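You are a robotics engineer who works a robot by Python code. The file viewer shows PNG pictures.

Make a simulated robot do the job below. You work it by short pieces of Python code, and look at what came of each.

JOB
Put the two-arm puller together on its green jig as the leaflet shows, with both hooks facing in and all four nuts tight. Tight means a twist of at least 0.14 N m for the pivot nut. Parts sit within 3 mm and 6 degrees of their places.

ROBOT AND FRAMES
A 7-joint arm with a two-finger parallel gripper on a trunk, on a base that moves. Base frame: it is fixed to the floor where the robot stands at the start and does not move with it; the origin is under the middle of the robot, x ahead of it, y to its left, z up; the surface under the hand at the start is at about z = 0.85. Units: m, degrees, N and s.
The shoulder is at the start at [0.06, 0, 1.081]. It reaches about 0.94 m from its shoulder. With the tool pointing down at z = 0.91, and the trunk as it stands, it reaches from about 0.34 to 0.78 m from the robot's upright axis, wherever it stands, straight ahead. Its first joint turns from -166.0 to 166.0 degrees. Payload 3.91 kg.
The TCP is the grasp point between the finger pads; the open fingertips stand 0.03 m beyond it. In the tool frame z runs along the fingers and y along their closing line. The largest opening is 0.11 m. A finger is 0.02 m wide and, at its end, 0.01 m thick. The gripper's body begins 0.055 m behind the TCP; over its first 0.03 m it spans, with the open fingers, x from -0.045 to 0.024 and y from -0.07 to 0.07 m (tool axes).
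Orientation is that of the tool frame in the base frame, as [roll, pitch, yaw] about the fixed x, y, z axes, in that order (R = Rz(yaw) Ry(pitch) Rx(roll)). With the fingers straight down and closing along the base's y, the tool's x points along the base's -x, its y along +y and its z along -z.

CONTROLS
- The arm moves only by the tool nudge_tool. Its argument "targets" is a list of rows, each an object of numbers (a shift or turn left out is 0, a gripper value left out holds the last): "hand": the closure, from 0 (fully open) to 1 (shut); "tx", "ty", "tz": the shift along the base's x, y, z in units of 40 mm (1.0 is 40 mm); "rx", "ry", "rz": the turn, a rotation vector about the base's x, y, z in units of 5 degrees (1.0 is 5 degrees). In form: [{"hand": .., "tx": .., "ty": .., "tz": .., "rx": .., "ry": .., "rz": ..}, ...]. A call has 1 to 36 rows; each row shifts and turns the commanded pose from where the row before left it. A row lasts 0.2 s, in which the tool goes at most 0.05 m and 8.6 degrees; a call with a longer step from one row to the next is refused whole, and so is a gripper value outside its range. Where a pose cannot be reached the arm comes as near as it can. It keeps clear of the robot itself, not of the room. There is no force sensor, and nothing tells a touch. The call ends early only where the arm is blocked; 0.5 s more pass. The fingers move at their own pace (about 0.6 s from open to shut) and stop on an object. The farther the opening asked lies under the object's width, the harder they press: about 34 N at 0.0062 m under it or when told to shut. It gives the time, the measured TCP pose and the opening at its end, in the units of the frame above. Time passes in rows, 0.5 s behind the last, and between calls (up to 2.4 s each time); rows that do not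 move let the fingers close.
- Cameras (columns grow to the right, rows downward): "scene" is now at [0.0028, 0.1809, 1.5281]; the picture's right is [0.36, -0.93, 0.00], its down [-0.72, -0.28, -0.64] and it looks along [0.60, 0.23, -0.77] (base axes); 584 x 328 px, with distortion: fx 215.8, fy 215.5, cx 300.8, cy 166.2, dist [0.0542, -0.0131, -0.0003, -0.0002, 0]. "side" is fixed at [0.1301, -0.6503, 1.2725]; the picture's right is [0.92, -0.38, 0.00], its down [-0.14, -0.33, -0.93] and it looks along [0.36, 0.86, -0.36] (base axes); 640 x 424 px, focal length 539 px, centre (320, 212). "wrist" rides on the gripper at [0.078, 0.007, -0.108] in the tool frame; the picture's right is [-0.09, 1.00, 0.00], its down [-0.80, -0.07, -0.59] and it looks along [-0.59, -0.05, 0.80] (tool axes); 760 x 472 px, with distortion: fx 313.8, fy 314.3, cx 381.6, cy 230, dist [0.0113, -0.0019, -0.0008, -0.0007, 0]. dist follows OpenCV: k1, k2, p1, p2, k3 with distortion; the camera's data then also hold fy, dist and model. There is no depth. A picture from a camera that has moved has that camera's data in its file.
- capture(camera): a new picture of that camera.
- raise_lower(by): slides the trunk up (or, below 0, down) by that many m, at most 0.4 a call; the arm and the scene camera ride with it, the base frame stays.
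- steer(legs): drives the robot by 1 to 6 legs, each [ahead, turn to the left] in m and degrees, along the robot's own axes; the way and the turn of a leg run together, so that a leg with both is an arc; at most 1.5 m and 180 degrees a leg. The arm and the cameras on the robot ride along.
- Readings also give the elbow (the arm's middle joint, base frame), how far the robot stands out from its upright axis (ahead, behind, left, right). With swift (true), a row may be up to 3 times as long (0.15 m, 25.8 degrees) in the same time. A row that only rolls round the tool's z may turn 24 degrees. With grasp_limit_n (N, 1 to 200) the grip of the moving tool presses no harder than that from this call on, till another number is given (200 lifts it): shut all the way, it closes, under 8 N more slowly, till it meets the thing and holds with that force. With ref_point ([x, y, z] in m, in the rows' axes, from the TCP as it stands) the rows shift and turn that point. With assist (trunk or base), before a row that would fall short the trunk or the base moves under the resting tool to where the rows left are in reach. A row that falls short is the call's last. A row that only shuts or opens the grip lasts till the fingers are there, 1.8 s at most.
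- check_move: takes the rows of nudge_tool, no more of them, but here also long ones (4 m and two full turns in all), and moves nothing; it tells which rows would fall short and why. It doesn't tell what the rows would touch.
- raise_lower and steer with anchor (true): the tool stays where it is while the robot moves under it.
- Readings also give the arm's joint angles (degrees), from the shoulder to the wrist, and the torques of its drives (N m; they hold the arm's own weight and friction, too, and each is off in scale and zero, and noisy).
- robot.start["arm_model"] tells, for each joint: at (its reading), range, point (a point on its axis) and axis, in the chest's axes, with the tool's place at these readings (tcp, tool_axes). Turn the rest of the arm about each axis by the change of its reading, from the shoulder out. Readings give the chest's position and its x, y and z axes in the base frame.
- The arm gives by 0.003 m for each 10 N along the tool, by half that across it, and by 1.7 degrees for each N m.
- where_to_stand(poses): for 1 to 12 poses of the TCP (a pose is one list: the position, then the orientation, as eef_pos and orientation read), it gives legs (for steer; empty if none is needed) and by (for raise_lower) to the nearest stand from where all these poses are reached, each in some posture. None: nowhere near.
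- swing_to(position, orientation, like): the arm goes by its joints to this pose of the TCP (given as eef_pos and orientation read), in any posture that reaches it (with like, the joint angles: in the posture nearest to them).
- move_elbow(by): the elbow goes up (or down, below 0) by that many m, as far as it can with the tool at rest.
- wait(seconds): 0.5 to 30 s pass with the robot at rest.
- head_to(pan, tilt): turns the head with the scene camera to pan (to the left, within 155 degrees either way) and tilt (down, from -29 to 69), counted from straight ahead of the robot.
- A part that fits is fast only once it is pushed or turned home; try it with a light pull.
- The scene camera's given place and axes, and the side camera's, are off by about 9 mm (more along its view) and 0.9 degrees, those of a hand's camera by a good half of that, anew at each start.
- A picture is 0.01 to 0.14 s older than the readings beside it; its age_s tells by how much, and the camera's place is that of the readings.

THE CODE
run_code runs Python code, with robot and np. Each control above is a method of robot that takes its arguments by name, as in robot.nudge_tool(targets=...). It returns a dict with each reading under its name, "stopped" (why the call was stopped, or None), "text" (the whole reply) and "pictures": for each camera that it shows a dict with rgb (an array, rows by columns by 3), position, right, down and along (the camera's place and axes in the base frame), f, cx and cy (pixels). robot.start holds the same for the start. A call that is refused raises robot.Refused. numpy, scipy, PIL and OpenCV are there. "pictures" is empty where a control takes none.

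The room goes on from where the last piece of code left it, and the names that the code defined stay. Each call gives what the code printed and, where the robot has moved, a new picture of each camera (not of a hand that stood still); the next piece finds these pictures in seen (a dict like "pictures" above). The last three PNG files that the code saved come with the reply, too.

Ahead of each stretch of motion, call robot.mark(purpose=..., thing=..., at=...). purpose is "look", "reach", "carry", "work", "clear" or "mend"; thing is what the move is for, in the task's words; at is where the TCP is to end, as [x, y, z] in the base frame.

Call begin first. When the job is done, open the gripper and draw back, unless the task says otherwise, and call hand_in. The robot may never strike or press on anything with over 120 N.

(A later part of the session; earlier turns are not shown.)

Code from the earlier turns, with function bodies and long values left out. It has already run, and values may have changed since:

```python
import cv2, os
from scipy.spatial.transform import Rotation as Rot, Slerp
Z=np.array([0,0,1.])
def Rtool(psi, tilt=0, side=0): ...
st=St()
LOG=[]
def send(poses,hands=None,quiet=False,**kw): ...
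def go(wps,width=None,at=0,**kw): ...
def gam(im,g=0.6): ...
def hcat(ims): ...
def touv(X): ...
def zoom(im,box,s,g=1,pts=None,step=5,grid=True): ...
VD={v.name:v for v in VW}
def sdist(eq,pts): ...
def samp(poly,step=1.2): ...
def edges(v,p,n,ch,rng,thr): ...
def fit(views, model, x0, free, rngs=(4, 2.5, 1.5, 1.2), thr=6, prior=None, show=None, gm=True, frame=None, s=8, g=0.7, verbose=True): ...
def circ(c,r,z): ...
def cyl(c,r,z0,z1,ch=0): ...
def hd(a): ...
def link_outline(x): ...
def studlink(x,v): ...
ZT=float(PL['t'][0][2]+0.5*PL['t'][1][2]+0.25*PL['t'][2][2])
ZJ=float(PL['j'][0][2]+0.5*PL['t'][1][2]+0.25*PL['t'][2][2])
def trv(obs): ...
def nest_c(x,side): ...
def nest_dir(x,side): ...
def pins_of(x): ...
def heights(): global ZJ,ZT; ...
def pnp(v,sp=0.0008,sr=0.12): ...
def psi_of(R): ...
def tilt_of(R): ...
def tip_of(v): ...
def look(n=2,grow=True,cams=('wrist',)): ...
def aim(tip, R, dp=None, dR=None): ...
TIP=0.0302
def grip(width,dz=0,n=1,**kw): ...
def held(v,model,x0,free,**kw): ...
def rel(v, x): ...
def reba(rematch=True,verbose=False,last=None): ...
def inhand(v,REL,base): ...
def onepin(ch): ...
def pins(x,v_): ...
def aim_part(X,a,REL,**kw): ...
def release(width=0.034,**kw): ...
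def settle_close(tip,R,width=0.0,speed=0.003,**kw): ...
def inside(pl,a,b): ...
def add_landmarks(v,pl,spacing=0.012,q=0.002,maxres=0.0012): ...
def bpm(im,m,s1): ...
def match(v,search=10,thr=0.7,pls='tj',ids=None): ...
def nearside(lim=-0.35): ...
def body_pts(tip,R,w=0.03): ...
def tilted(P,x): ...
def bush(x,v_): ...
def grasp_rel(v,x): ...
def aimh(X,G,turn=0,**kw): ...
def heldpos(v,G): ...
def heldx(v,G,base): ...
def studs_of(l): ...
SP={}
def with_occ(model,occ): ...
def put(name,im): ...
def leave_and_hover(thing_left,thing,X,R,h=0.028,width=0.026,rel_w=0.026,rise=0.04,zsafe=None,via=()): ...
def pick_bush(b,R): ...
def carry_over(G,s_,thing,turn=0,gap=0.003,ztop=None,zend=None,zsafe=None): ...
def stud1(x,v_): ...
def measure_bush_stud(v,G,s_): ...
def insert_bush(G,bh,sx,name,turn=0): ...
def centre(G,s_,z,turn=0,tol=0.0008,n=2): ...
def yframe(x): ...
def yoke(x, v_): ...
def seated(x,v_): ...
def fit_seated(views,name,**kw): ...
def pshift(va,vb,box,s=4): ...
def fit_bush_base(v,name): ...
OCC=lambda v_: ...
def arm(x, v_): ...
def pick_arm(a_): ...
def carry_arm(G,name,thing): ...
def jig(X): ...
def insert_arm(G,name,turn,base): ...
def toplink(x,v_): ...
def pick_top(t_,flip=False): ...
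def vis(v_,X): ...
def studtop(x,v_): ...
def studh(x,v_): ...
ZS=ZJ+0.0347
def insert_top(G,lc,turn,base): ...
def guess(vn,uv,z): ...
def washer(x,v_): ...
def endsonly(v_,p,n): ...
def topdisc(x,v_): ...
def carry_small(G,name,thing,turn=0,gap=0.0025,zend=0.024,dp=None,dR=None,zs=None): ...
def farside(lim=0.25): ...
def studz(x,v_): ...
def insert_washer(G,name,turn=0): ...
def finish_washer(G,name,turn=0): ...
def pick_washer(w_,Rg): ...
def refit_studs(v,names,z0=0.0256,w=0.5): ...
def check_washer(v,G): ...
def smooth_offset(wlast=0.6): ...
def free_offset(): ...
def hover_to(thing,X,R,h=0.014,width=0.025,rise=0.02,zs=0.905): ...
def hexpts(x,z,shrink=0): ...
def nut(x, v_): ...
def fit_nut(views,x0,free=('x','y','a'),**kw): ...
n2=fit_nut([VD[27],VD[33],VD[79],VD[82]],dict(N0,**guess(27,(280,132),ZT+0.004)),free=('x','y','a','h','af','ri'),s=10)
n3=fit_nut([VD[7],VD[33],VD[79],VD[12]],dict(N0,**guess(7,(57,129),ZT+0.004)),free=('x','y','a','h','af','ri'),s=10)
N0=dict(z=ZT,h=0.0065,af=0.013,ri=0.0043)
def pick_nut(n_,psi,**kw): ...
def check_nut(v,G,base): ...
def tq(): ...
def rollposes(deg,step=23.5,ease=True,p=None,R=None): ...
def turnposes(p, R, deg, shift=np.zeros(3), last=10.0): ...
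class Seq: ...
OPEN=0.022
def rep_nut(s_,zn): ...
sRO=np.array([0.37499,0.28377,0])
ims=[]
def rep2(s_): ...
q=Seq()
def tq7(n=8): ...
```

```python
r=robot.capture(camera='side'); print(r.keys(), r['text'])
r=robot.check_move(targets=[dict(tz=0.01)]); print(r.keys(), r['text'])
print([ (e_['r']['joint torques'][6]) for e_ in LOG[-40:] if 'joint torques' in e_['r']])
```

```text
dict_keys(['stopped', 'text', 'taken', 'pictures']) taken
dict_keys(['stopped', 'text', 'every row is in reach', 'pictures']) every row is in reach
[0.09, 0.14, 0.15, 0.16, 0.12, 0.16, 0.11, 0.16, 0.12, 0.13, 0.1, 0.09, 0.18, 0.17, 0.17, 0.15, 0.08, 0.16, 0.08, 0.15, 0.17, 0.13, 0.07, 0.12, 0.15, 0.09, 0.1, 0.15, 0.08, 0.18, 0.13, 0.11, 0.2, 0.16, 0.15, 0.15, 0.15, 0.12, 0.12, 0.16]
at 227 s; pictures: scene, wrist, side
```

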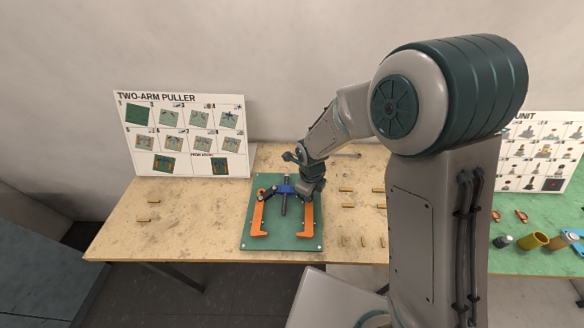

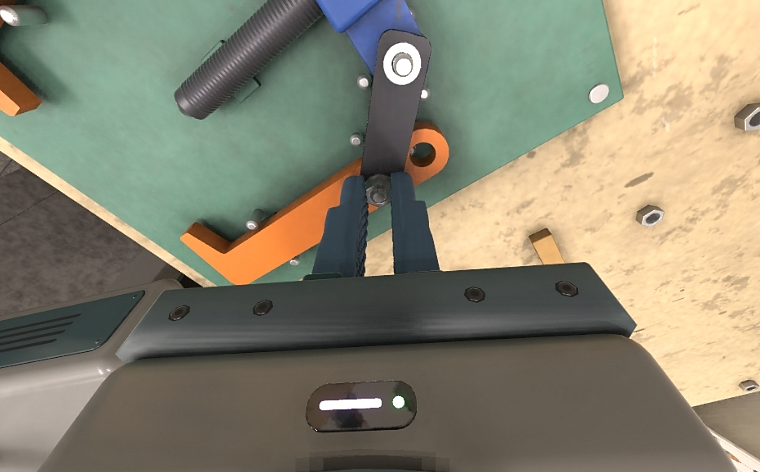

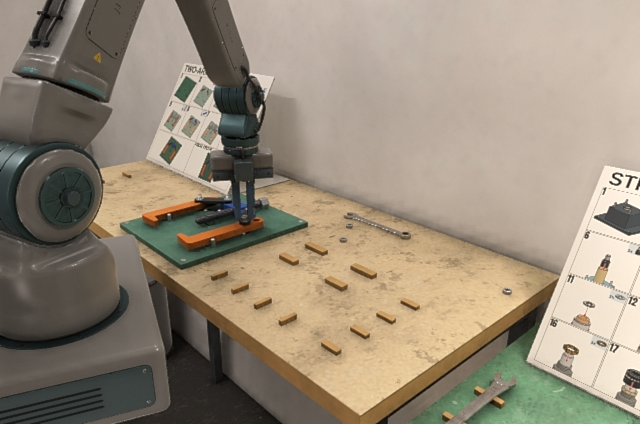

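```python
T0=0.135
def brief(tag):
    r=LOG[-1]['r']; Rr=Rot.from_euler('xyz',r['orientation'],degrees=True)
    print(tag,'tq7 %.2f'%(r['joint torques'][6]-T0),'w',r['width'],'lag %.1f'%((psi_of(Rr)-psi_of(st.R)+180)%360-180),'z %.1f'%((r['eef_pos'][2]-TIP-ZS)*1000),'tq2',r['joint torques'][1],'q7',r['joint angles'][6]); return r['joint torques'][6]-T0
q=Seq(); q.hand(OPEN).turn(-300,[-0.0001,-0.0001,-0.0003]).hold(2).hand(0).turn(170,[0.0,0.0,-0.0006]).run(quiet=True)
tot=1220+170; t_=brief(tot)
while t_<0.11 and LOG[-1]['r']['width']<0.0125 and tot<1520:
    send(rollposes(15,ease=False),quiet=True); tot+=15; t_=brief(tot)
v=rep2(sRO)
```

```text
1390 tq7 -0.05 w 0.0121 lag -0.0 z -7.3 tq2 -17.02 q7 44.5
1405 tq7 0.04 w 0.0121 lag -0.0 z -7.3 tq2 -17.13 q7 56.4
1420 tq7 0.05 w 0.0121 lag 0.1 z -7.4 tq2 -17.4 q7 67.9
1435 tq7 -0.01 w 0.0121 lag 0.3 z -7.4 tq2 -19.16 q7 80.6
1450 tq7 0.11 w 0.0121 lag 0.3 z -6.6 tq2 -19.9 q7 92.2
view 131 (131, 0.11, array([0.02, 0.03, 0.02])) tip [373.8  284.38 889.93] psi -29.83 tilt [0.12 0.06] off [ 0.09  2.18 -2.05] [0.16 0.12 0.22] vs read [-0.3 -0.  -0.5]
tip-stud [-1.19  0.61 -7.01] tq [0.49, -19.9, 1.34, -5.44, -0.03, -0.19, 0.25] w 0.0121 q7 92.2
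at 236 s; pictures: scene, wrist, side, a.png
```

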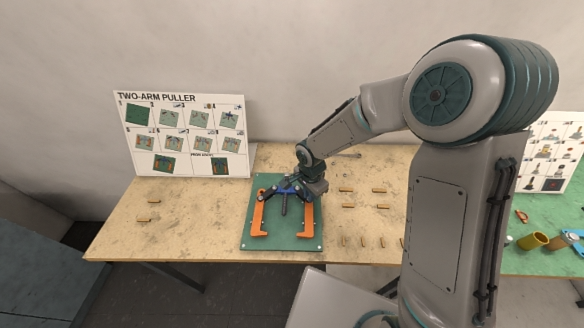

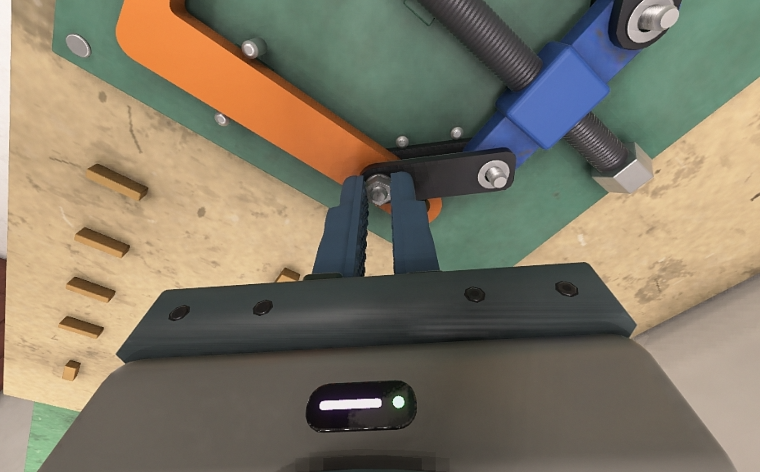

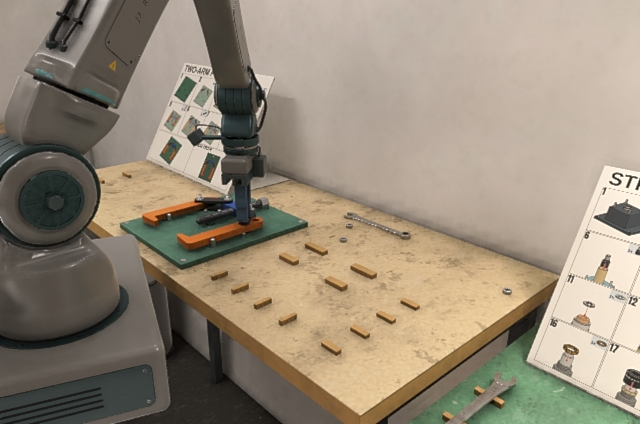

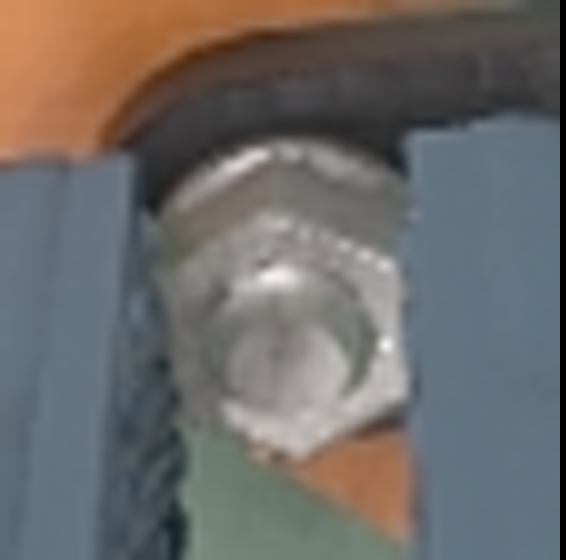

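```python
send(rollposes(10,ease=False),quiet=True); tot+=10; t_=brief(tot)
v=rep2(sRO)
```

```text
1460 tq7 0.15 w 0.0121 lag 0.6 z -6.6 tq2 -18.58 q7 99.6
view 132 (109, 0.09, array([0.03, 0.03, 0.03])) tip [373.92 284.32 889.87] psi -39.54 tilt [0.22 0.11] off [ 0.24  2.08 -2.12] [0.26 0.17 0.51] vs read [-0.2  0.4 -0.7]
tip-stud [-1.07  0.55 -7.07] tq [0.4, -18.58, 0.11, -4.64, 0.01, 0.08, 0.29] w 0.0121 q7 99.6
at 237 s; pictures: scene, wrist, side, a.png
```

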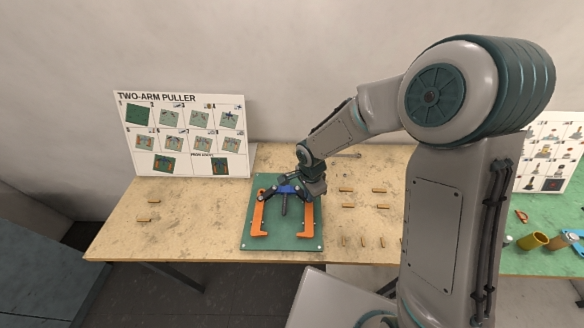

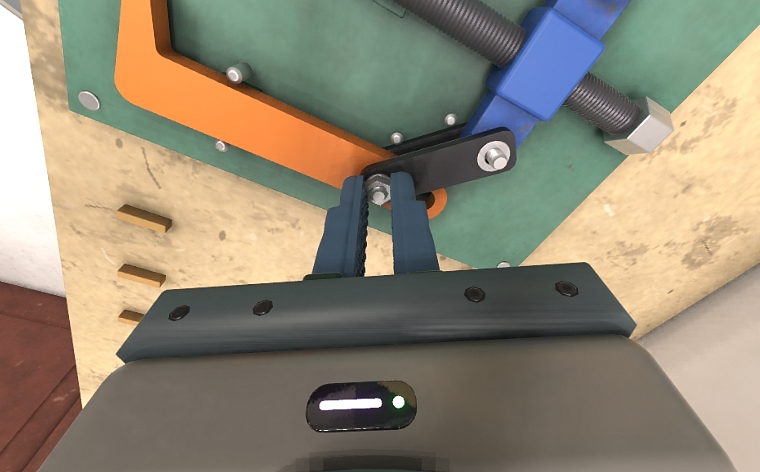

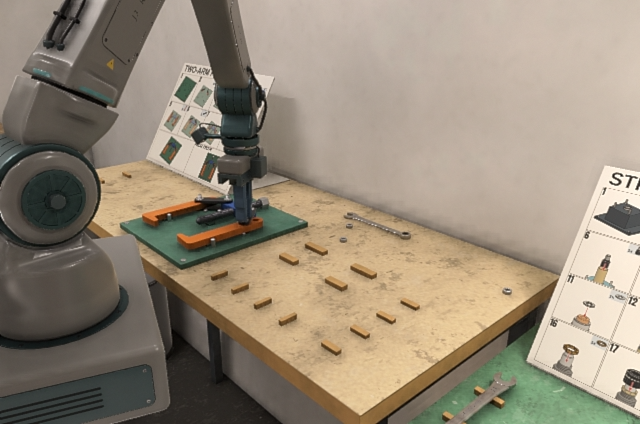

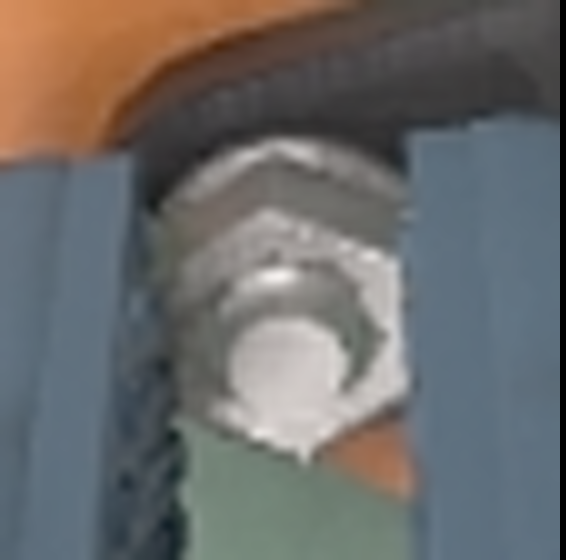

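```python
send(rollposes(12,ease=False),quiet=True); tot+=12; t_=brief(tot)
v=rep2(sRO)
```

```text
1472 tq7 0.27 w 0.0123 lag 0.6 z -6.6 tq2 -18.69 q7 108.9
view 133 (87, 0.11, array([0.03, 0.03, 0.03])) tip [373.74 284.34 889.84] psi -51.42 tilt [0.23 0.18] off [ 0.1   2.08 -2.15] [0.28 0.24 0.63] vs read [-0.3 -0.2 -0.4]
tip-stud [-1.25  0.57 -7.1 ] tq [0.56, -18.69, -0.7, -5.1, -0.07, 0.37, 0.4] w 0.0123 q7 108.9
at 237 s; pictures: scene, wrist, side, a.png
```

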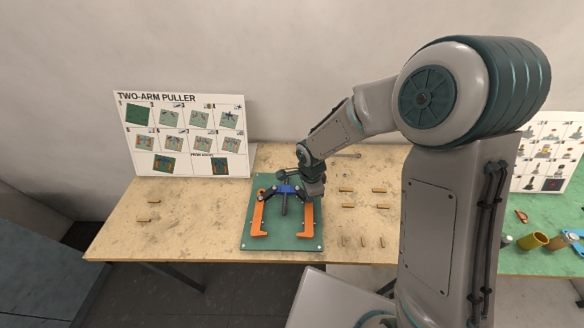

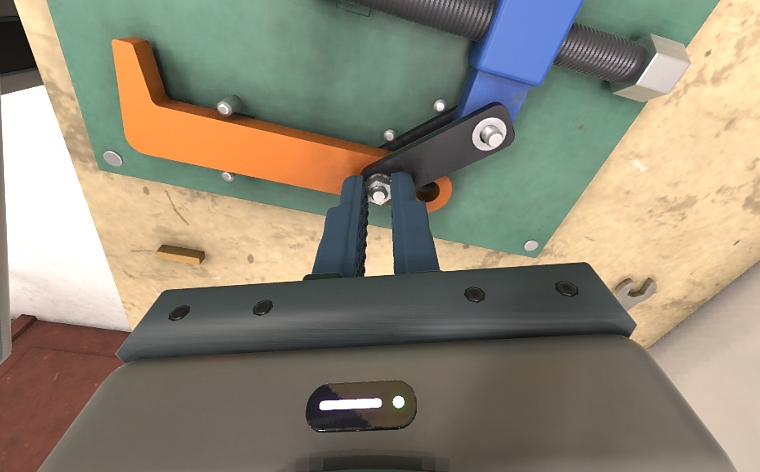

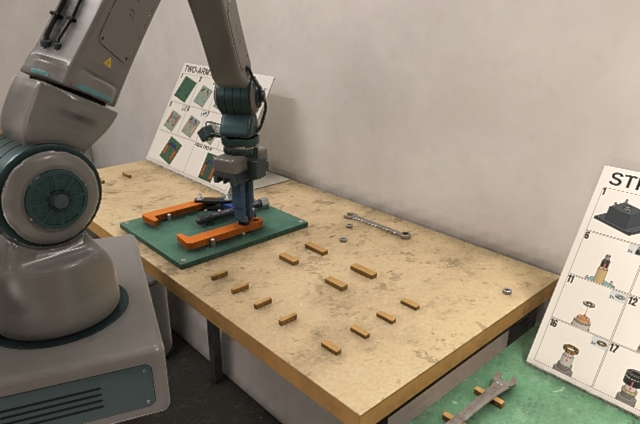

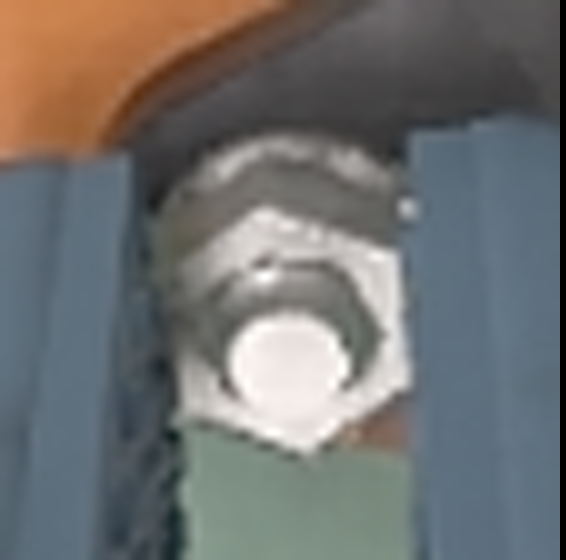

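```python
def nutfit(v,s_,zn,free=('x','y','a')):
    nb=fit([v],nut,dict(N0,x=s_[0],y=s_[1],z=zn,a=psi_of(v.R)),list(free),rngs=(3,2,1.5,1.2),s=10,gm=False)
    print('a-psi %.1f'%((nb['a']-psi_of(v.R)+30)%60-30)); return nb
robot.mark(purpose="clear",thing="nut",at=list(st.p+0.025*Z))
release(0.025,quiet=True); v=look(n=4,grow=False)
nb=nutfit(v,sRO,ZS-0.0091); imA=hcat([nb['_im'],cv2.resize(gam(np.clip(v.e['avg'][160:216,350:406],0,255),0.7),None,fx=8,fy=8,interpolation=cv2.INTER_CUBIC)])
NUT={'RO':nb}
v=hover_to("nut",[n2['x'],n2['y'],ZT+0.0016],Rtool(94),h=0.014,width=0.025)
put('a.png',imA)
```

```text
view 134 (84, 0.1, array([0.03, 0.04, 0.03])) tip [374.47 283.06 889.71] psi -51.96 tilt [0.01 0.11] off [ 0.79  0.92 -2.28] [0.05 0.17 0.09] vs read [ 0.5 -0.1 -0.4]
{'x': 375.54, 'y': 282.75, 'a': -48.85} med 0.38 n 67
a-psi 3.1
#135 t=242.8 cmd [0.5439 0.1942 0.8983] d(mm) [-0.  -0.2 -2.2] dR [-0.05  0.17  0.09] w 0.0249 q [12.5, 51.5, 49.6, 101.2, -49.3, 51.9, -34.6] tq [-0.69, -22.88, 6.02, -4.78, 0.05, -0.09, 0.17] chest [0.0005, -0.0002, 1.0803]
view 135 (130, 0.1, array([0.01, 0.01, 0.02])) tip [544.6  194.81 866.03] psi 93.95 tilt [-0.05  0.  ] off [ 0.66  0.66 -2.07] [0.01 0.18 0.04] vs read [ 0.1 -0.   0.1]
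at 243 s; pictures: scene, wrist, side, a.png
```

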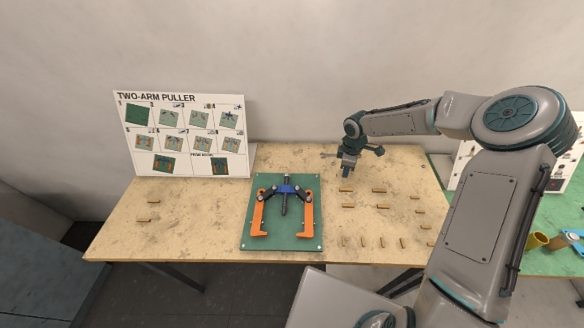

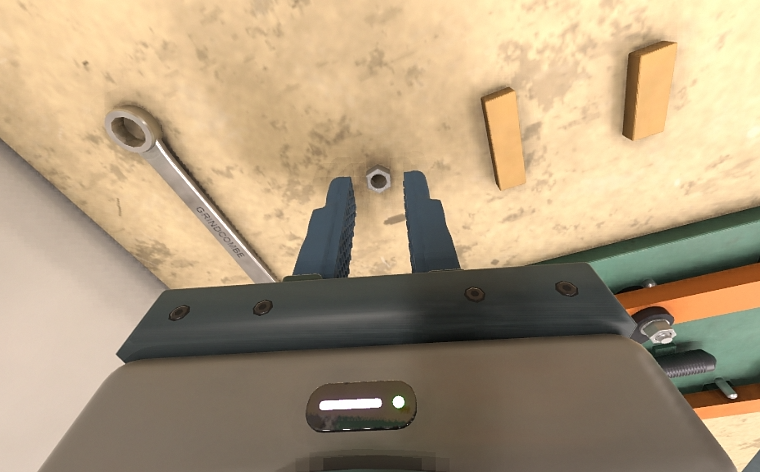

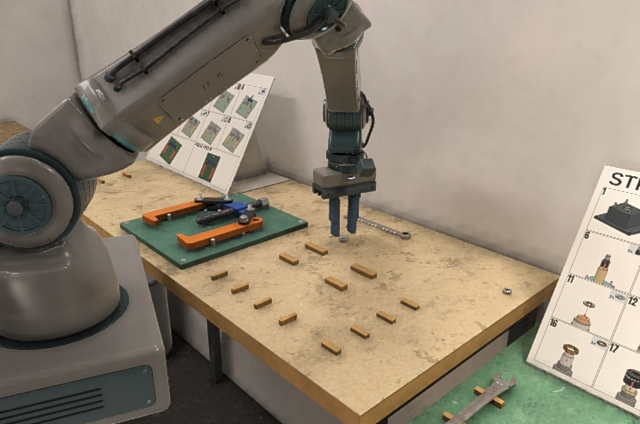

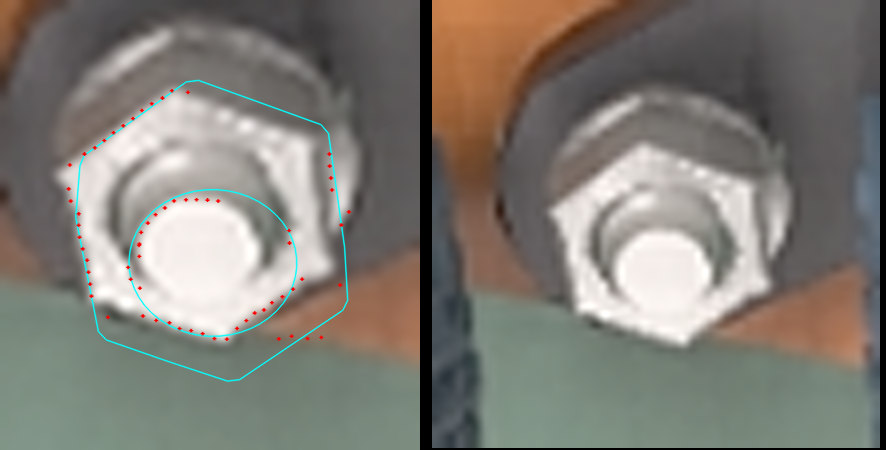

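```python
v,G,nh=pick_nut(n2,94); put('a.png',G['im']); print(G['rms'])
```

```text
{'x': 544.84, 'y': 194.88, 'a': 32.24} med 0.19 n 111
view 136 (145, 0.1, array([0.01, 0.01, 0.02])) tip [544.85 194.68 853.48] psi 92.24 tilt [-0.02 -0.21] off [ 0.54  0.73 -1.9 ] [-0.01 -0.03  0.04] vs read [0.  0.2 0.7]
view 137 (148, 0.1, array([0.01, 0.01, 0.02])) tip [544.87 194.78 852.29] psi 92.24 tilt [-0.02 -0.2 ] off [ 0.5   0.87 -1.5 ] [-0.03 -0.23  0.04] vs read [0.5 0.1 0.6]
{'x': 544.81, 'y': 194.85} med 0.16 n 72
in hand [-0.0781  0.0662  2.0734] 0.012
0.16347539245160192
at 245 s; pictures: scene, wrist, side, a.png
```

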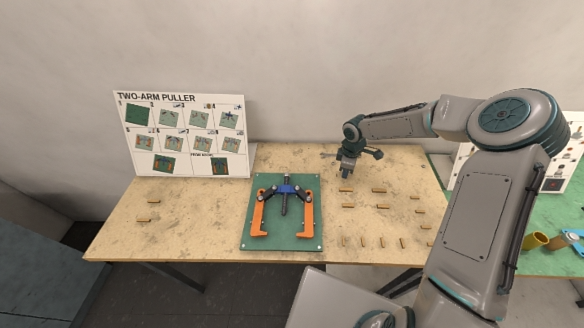

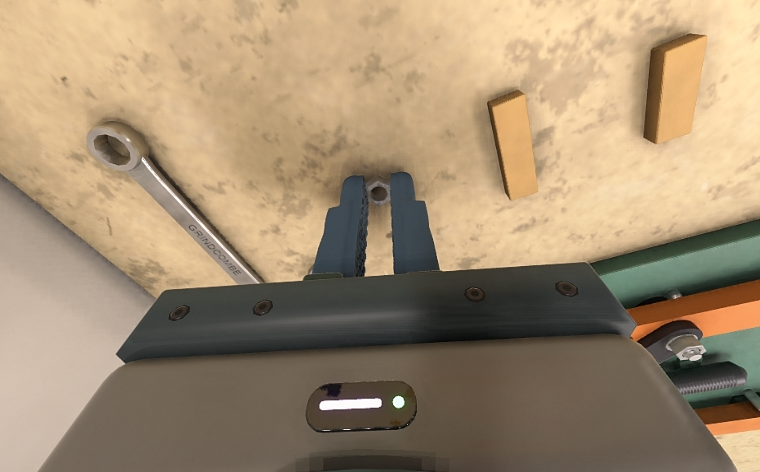

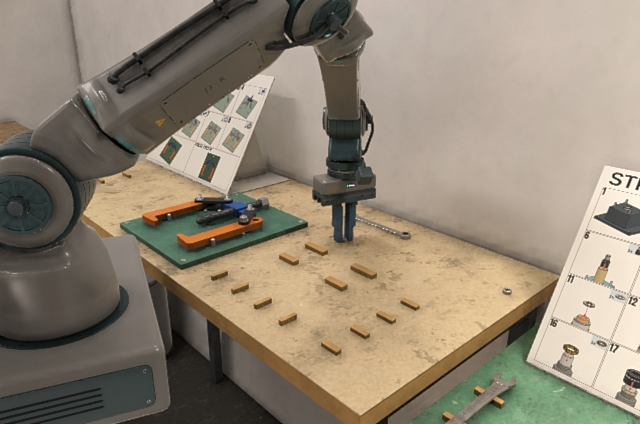

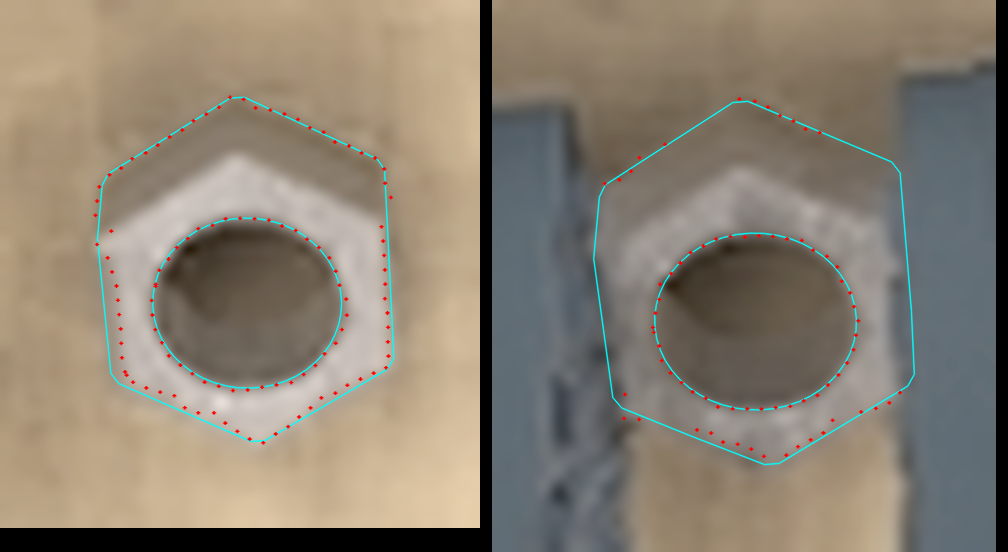

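```python
def studtop(x,v_): return [(circ((x['x'],x['y']),x['r'],ZS),'any')]
ims=[]
for k in (117,123,126,133,134):
    try:
        q=fit([VD[k]],studz,dict(x=SP['RI'][0],y=SP['RI'][1],z0=ZJ+0.0256),['x','y'],rngs=(2.5,1.5,1.2),s=10,gm=False)
        q2=fit([VD[k]],studtop,dict(x=q['x'],y=q['y'],r=0.003),['x','y','r'],rngs=(1.5,1.2,1.0),s=10,gm=False); ims.append(hcat([q['_im'],q2['_im']]))
    except Exception as ex: print(k,ex)
put('a.png',hcat(ims[:3])); put('b.png',hcat(ims[3:]))
```

```text
{'x': 400.88, 'y': 338.32} med 0.27 n 36
{'x': 400.31, 'y': 338.39, 'r': 2.95} med 0.12 n 38
{'x': 399.81, 'y': 338.35} med 0.15 n 36
{'x': 399.86, 'y': 338.33, 'r': 3.11} med 0.21 n 35
{'x': 400.51, 'y': 338.64} med 0.27 n 41
{'x': 400.38, 'y': 337.92, 'r': 2.99} med 0.08 n 43
{'x': 401.03, 'y': 337.53} med 0.26 n 29
{'x': 401.99, 'y': 337.39, 'r': 3.04} med 0.14 n 33
{'x': 400.91, 'y': 337.55} med 0.24 n 30
{'x': 401.81, 'y': 337.43, 'r': 3.0} med 0.15 n 32
at 245 s; pictures: a.png, b.png
```

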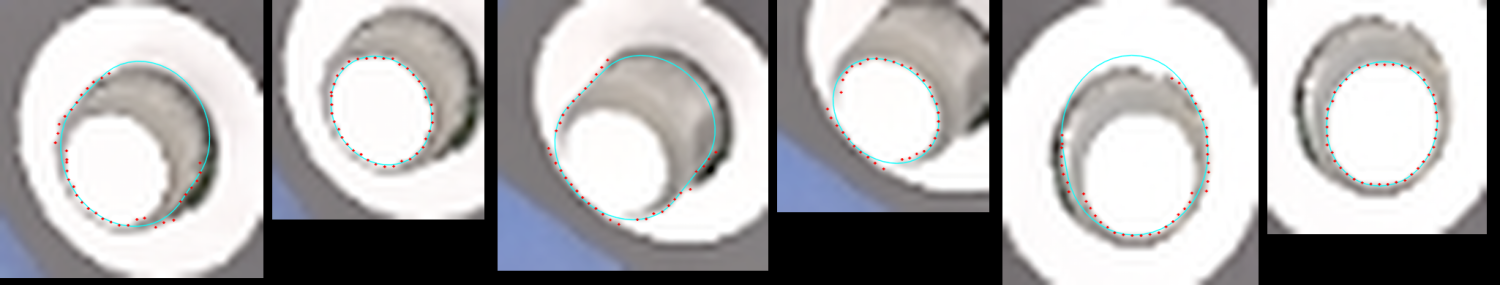

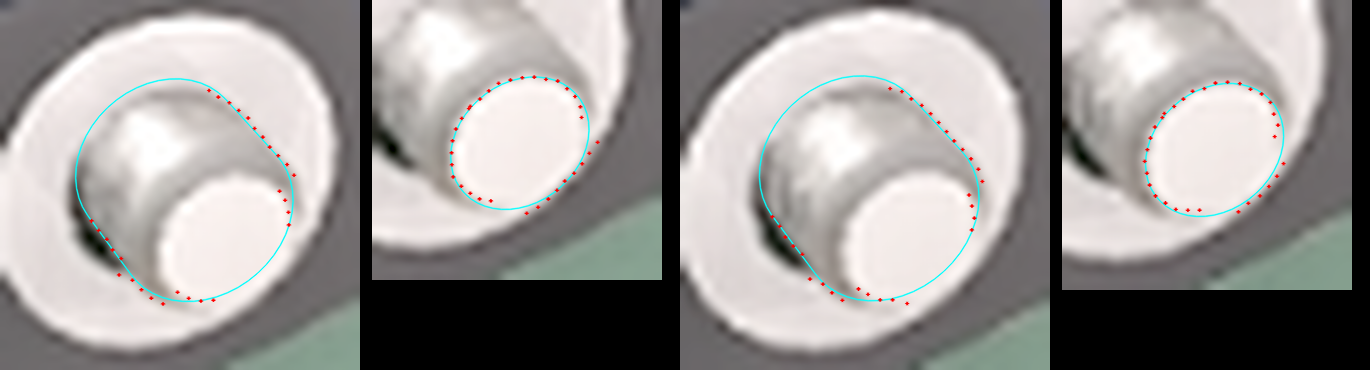

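```python
SP['RI']=np.array([0.4014,0.3375,0]); SP['RO']=np.array([0.3740,0.2843,0]); s_=SP['RI']
turn=203-psi_of(G['R']); print(turn)
v=carry_small(G,'RI',"nut",turn=turn,gap=0.0025,zend=0.0307,dp=np.array([0.0013,0.0014,-0.0021]))
nh2=check_nut(v,G,nh); put('a.png',hcat([nh2['_im'],zoom(v.u8,(335,135,425,220),8,0.7)])); print(LOG[-1]['r']['joint angles'])
```

```text
110.76295815462203
#138 t=248.8 cmd [0.4001 0.3362 0.9338] d(mm) [ 0.2  1.4 -2.9] dR [-0.19  0.14  0.04] w 0.012 q [4.4, 58.6, 72.2, 109.7, -63.4, 65.0, -108.8] tq [-0.36, -20.85, 8.24, -3.61, 0.0, -0.14, 0.17] chest [0.0005, -0.0002, 1.0805]
view 138 (256, 0.08, array([0.01, 0.02, 0.01])) tip [401.14 337.28 901.62] psi -156.85 tilt [0.01 0.26] off [ 1.14  1.08 -1.99] [-0.02  0.03  0.19] vs read [-0.1  0.   0.2]
hover [-0.3109 -0.3088  2.608 ]
nut shift in hand [ 0.08  0.09 -0.  ] 0.3
[4.4, 58.6, 72.2, 109.7, -63.4, 65.0, -108.8]
at 249 s; pictures: scene, wrist, side, a.png
```

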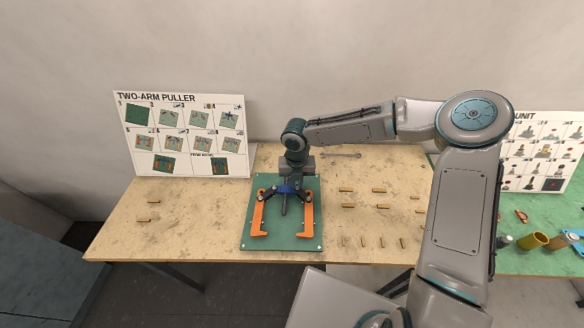

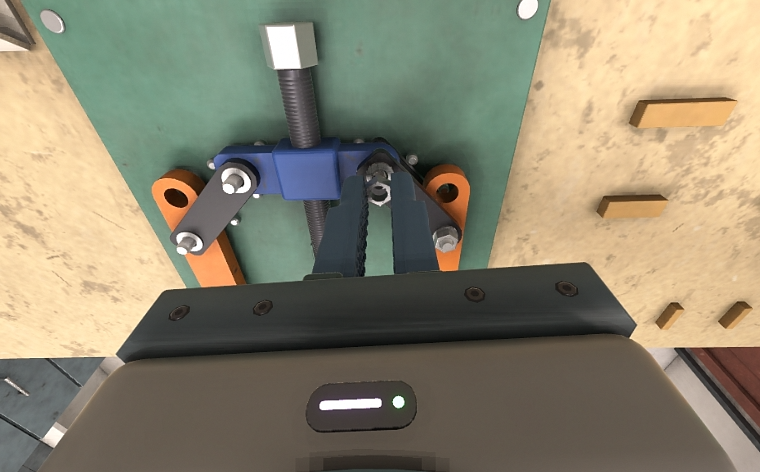

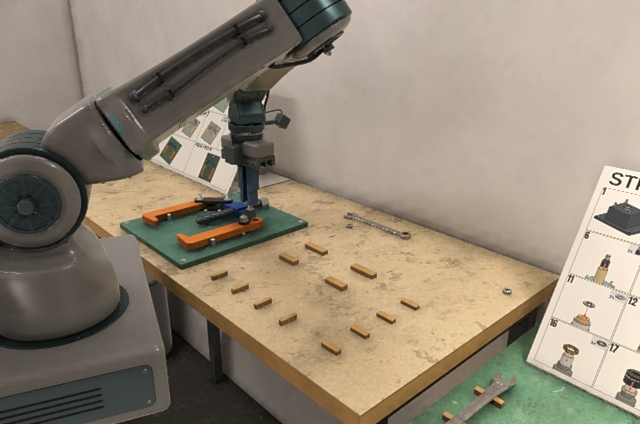

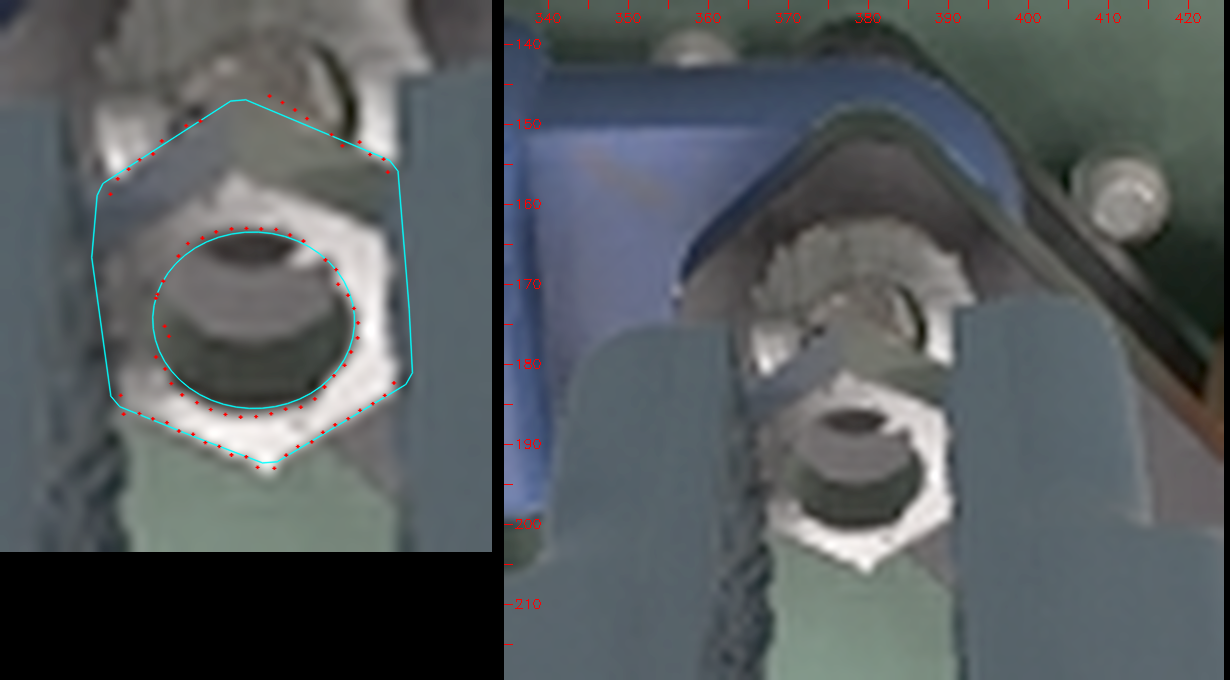

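```python
def lower_nut(G,s_,turn):
    smooth_offset(0.7); print('off',st.dp*1000); dpf=st.dp.copy()
    go([aimh(s_+(ZS+0.001)*Z,G,turn)+(0.003,),aimh(s_+(ZS-0.0058)*Z,G,turn)+(0.002,)],quiet=True,blend=0.001)
    v=look(n=3,grow=False); v.contact=True
    print('nut',((heldpos(v,G)-s_-ZS*Z)*1000).round(2), tq(), LOG[-1]['r']['width'])
    nh2=check_nut(v,G,nh); put('a.png',hcat([nh2['_im'],zoom(v.u8,(340,140,420,220),8,0.7)])); return v,dpf
v,dpf=lower_nut(G,s_,turn)
```

```text
off [ 1.0334  1.0348 -2.0783]
view 139 (237, 0.08, array([0.01, 0.02, 0.01])) tip [401.36 337.77 894.95] psi -156.94 tilt [0.08 0.17] off [ 1.04  1.17 -0.35] [0.07 0.2  0.25] vs read [ 0.4 -0.  -0.3]
nut [-0.09  0.18 -4.07] [-1.41, -18.13, 6.59, -3.19, 0.08, -0.32, 0.11] 0.012
nut shift in hand [-0.    0.02 -0.  ] 0.25
at 250 s; pictures: scene, wrist, side, a.png
```

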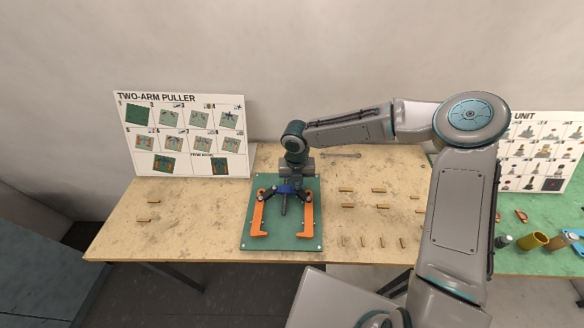

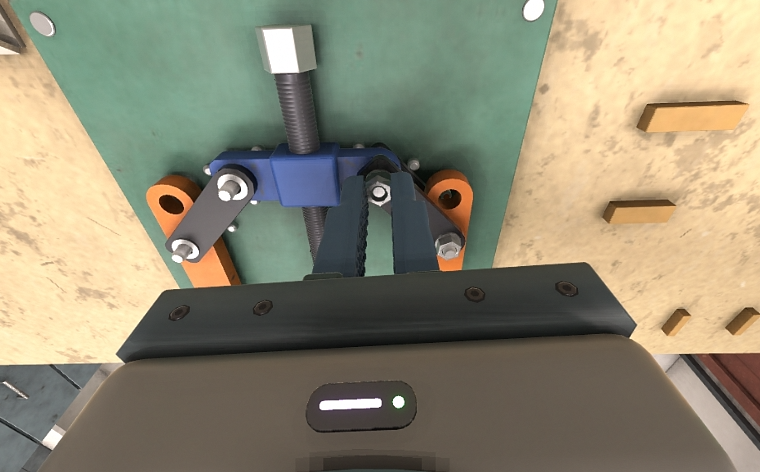

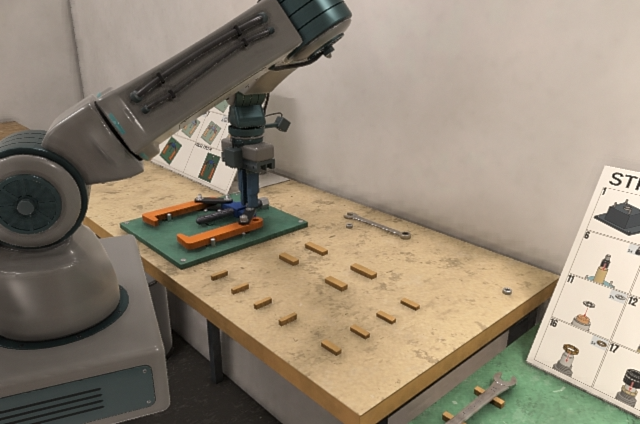

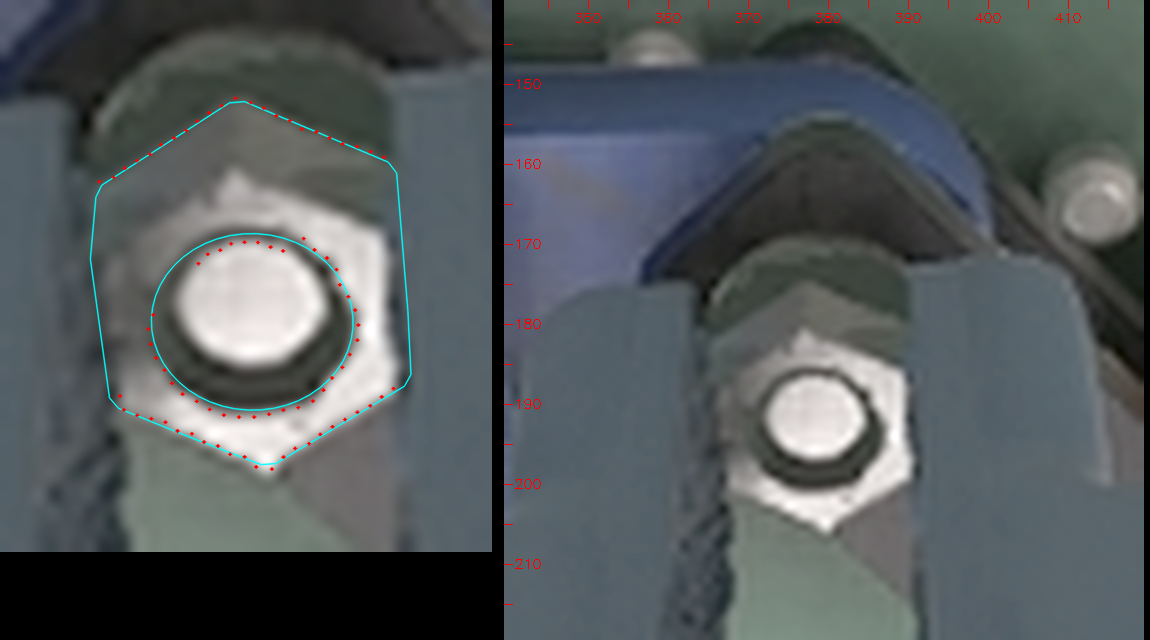

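```python
robot.mark(purpose="work",thing="nut",at=list(st.p-0.004*Z))
Seq().turn(300,[0.0001,-0.0001,-0.0006]).run(quiet=True); tot=300; brief(tot)
v=rep2(s_); print('nut',((heldpos(v,G)-s_-ZS*Z)*1000).round(2))
```

```text
300 tq7 -0.06 w 0.0119 lag 0.4 z -2.8 tq2 -19.87 q7 147.6
view 140 (140, 0.11, array([0.03, 0.02, 0.02])) tip [401.19 337.87 893.93] psi -96.57 tilt [-0.21  0.08] off [ 0.72  1.52 -0.76] [-0.23  0.11  0.62] vs read [ 0.3  0.9 -0.2]
tip-stud [-0.21  0.37 -3.01] tq [-0.58, -19.87, 0.49, -5.15, 0.18, -0.2, 0.08] w 0.0119 q7 147.6
nut [-0.16  0.28 -5.08]
at 253 s; pictures: scene, wrist, side, a.png
```

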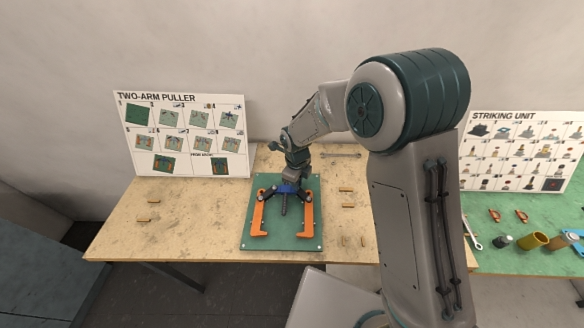

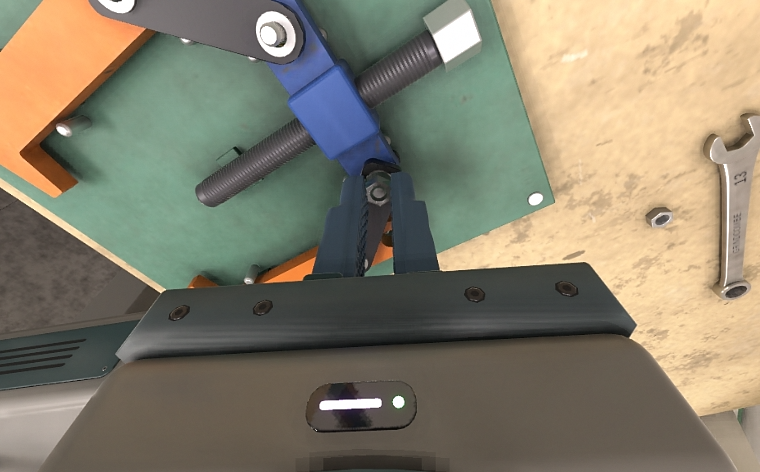

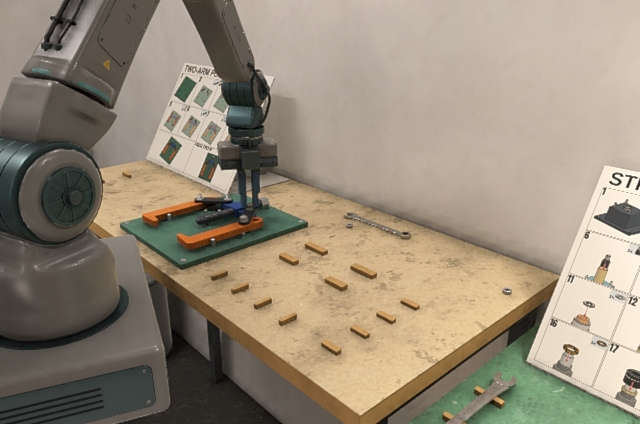

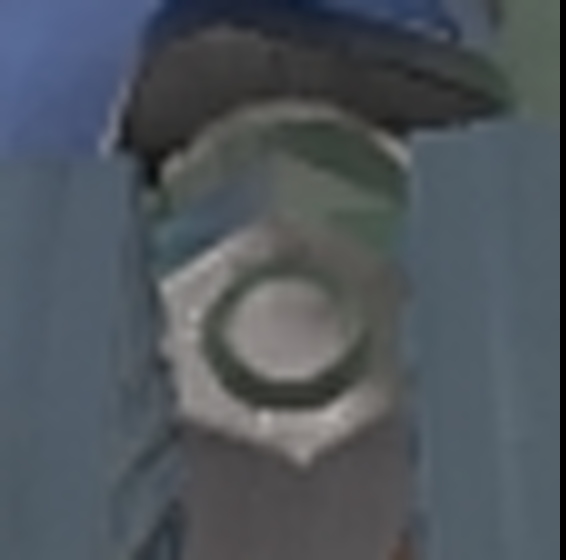

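```python
def cycle(tot,deg=300,dz_off=-0.0021,dxy=(0,0),hi=0.002):
    zb=ZS-0.00405-tot*0.00125/360
    zc=zb+hi+TIP-dz_off
    Seq().hand(OPEN).turn(-300,[dxy[0],dxy[1],zc-st.p[2]]).hold(2).hand(0).turn(deg,[0,0,-0.0007]).run(quiet=True)
    return tot+deg
def ok_(): r=LOG[-1]['r']; return r['width']<0.0124 and r['width']>0.0115 and abs(r['joint torques'][6]-T0)<0.11 and not r['stopped']
for k in range(3):
    tot=cycle(tot); brief(tot)
    if not ok_(): break
v=rep2(s_)
```

```text
600 tq7 0.01 w 0.012 lag 0.3 z -4.5 tq2 -21.14 q7 147.5
900 tq7 -0.06 w 0.012 lag 0.1 z -5.6 tq2 -21.37 q7 148.0
1200 tq7 -0.01 w 0.012 lag 0.1 z -5.9 tq2 -23.0 q7 148.8
view 143 (143, 0.11, array([0.03, 0.02, 0.02])) tip [401.3  338.18 890.35] psi -97.16 tilt [-0.05  0.14] off [ 0.87  1.75 -2.81] [-0.07  0.17  0.03] vs read [ 0.5  0.6 -0.5]
tip-stud [-0.1   0.68 -6.59] tq [-0.59, -23.0, 0.53, -6.54, 0.11, -0.28, 0.13] w 0.012 q7 148.8
at 275 s; pictures: scene, wrist, side, a.png
```

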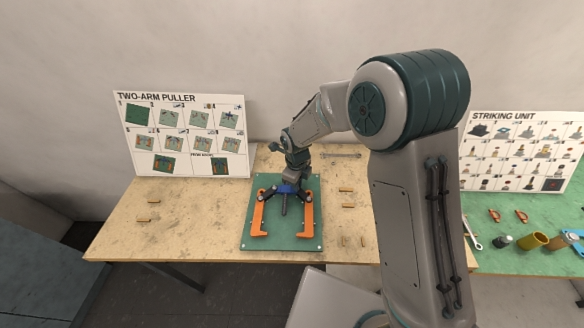

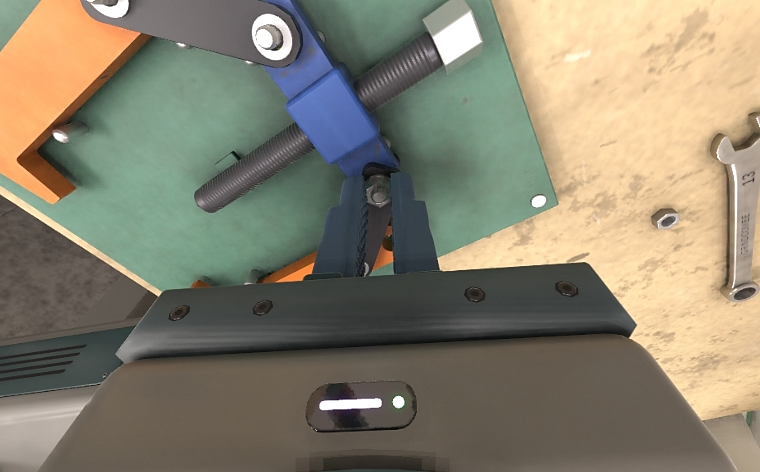

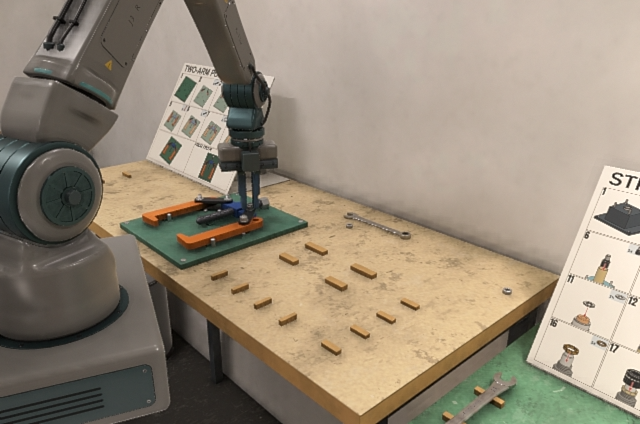

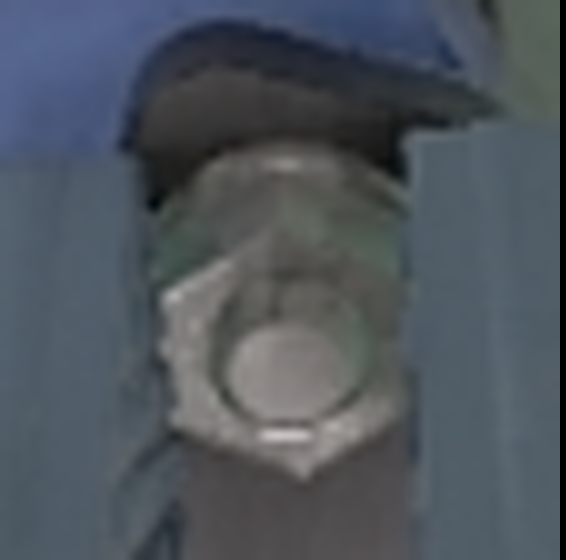

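```python
def finish(tot,first=245,goal=0.24,maxtot=1512):
    tot=cycle(tot,first); t_=brief(tot)
    while t_<goal and LOG[-1]['r']['width']<0.01245 and tot<maxtot:
        d=float(np.clip((0.29-max(t_,0))/0.008,7,20)); d=min(d,maxtot-tot+3)
        send(rollposes(d,ease=False),quiet=True); tot+=d; t_=brief(round(tot))
    return tot
tot=finish(tot)
v=rep2(s_)
```

```text
1445 tq7 0.10 w 0.012 lag 0.2 z -5.9 tq2 -20.68 q7 104.9
1465 tq7 0.24 w 0.012 lag 0.4 z -5.9 tq2 -20.14 q7 120.5
view 145 (86, 0.11, array([0.03, 0.03, 0.03])) tip [401.15 337.86 890.3 ] psi -61.80 tilt [-0.16 -0.08] off [ 0.6   1.49 -1.83] [-0.17 -0.05  0.39] vs read [ 0.   1.2 -0.6]
tip-stud [-0.25  0.36 -6.65] tq [-0.84, -20.14, 1.75, -5.68, 0.44, -0.04, 0.38] w 0.012 q7 120.5
at 283 s; pictures: scene, wrist, side, a.png
```

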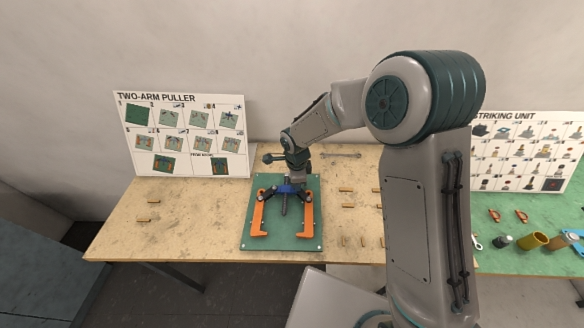

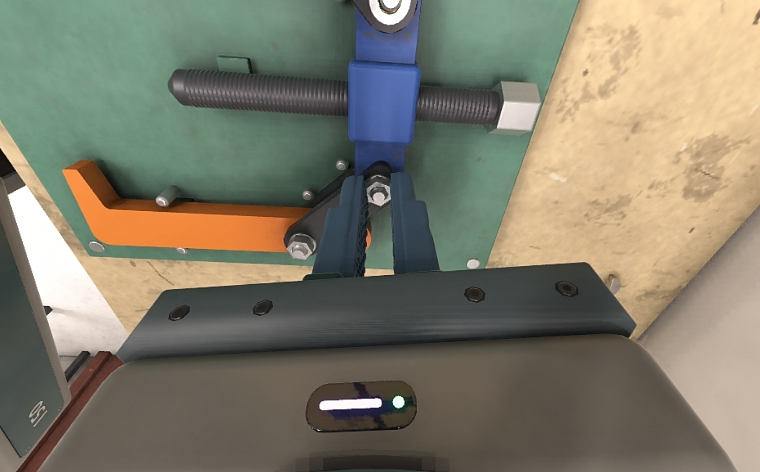

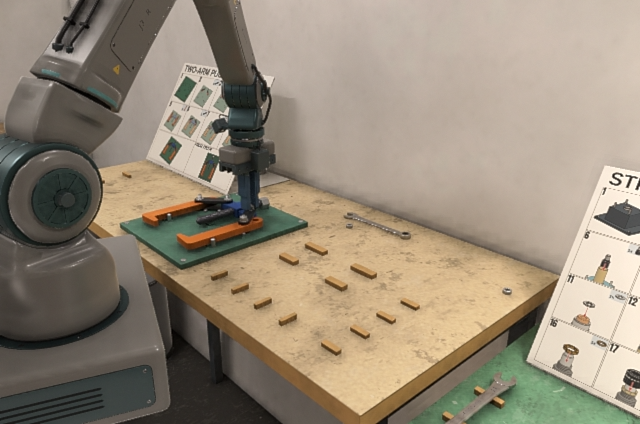

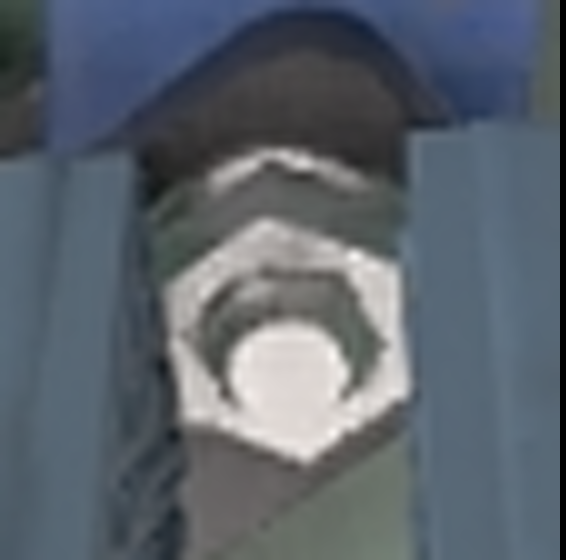

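```python
send(rollposes(8,ease=False),quiet=True); tot+=8; t_=brief(tot); v=rep2(s_)
print('n3',{k:n3[k] for k in 'xya'},touv(np.array([n3['x'],n3['y'],0])))
```

```text
1473.0 tq7 0.28 w 0.0121 lag 1.0 z -5.9 tq2 -20.9 q7 126.6
view 146 (107, 0.12, array([0.03, 0.03, 0.02])) tip [401.13 337.96 890.27] psi -69.25 tilt [-0.12 -0.17] off [ 0.53  1.57 -1.85] [-0.14 -0.14  0.94] vs read [-0.1  1.1 -0.4]
tip-stud [-0.27  0.46 -6.67] tq [-1.01, -20.9, 1.51, -4.45, 0.62, 0.21, 0.42] w 0.0121 q7 126.6
n3 {'x': 0.5857566770222923, 'y': 0.25314302976011493, 'a': 51.743734741041706} [0.6369 0.0398 0.    ]
at 283 s; pictures: scene, wrist, side, a.png
```

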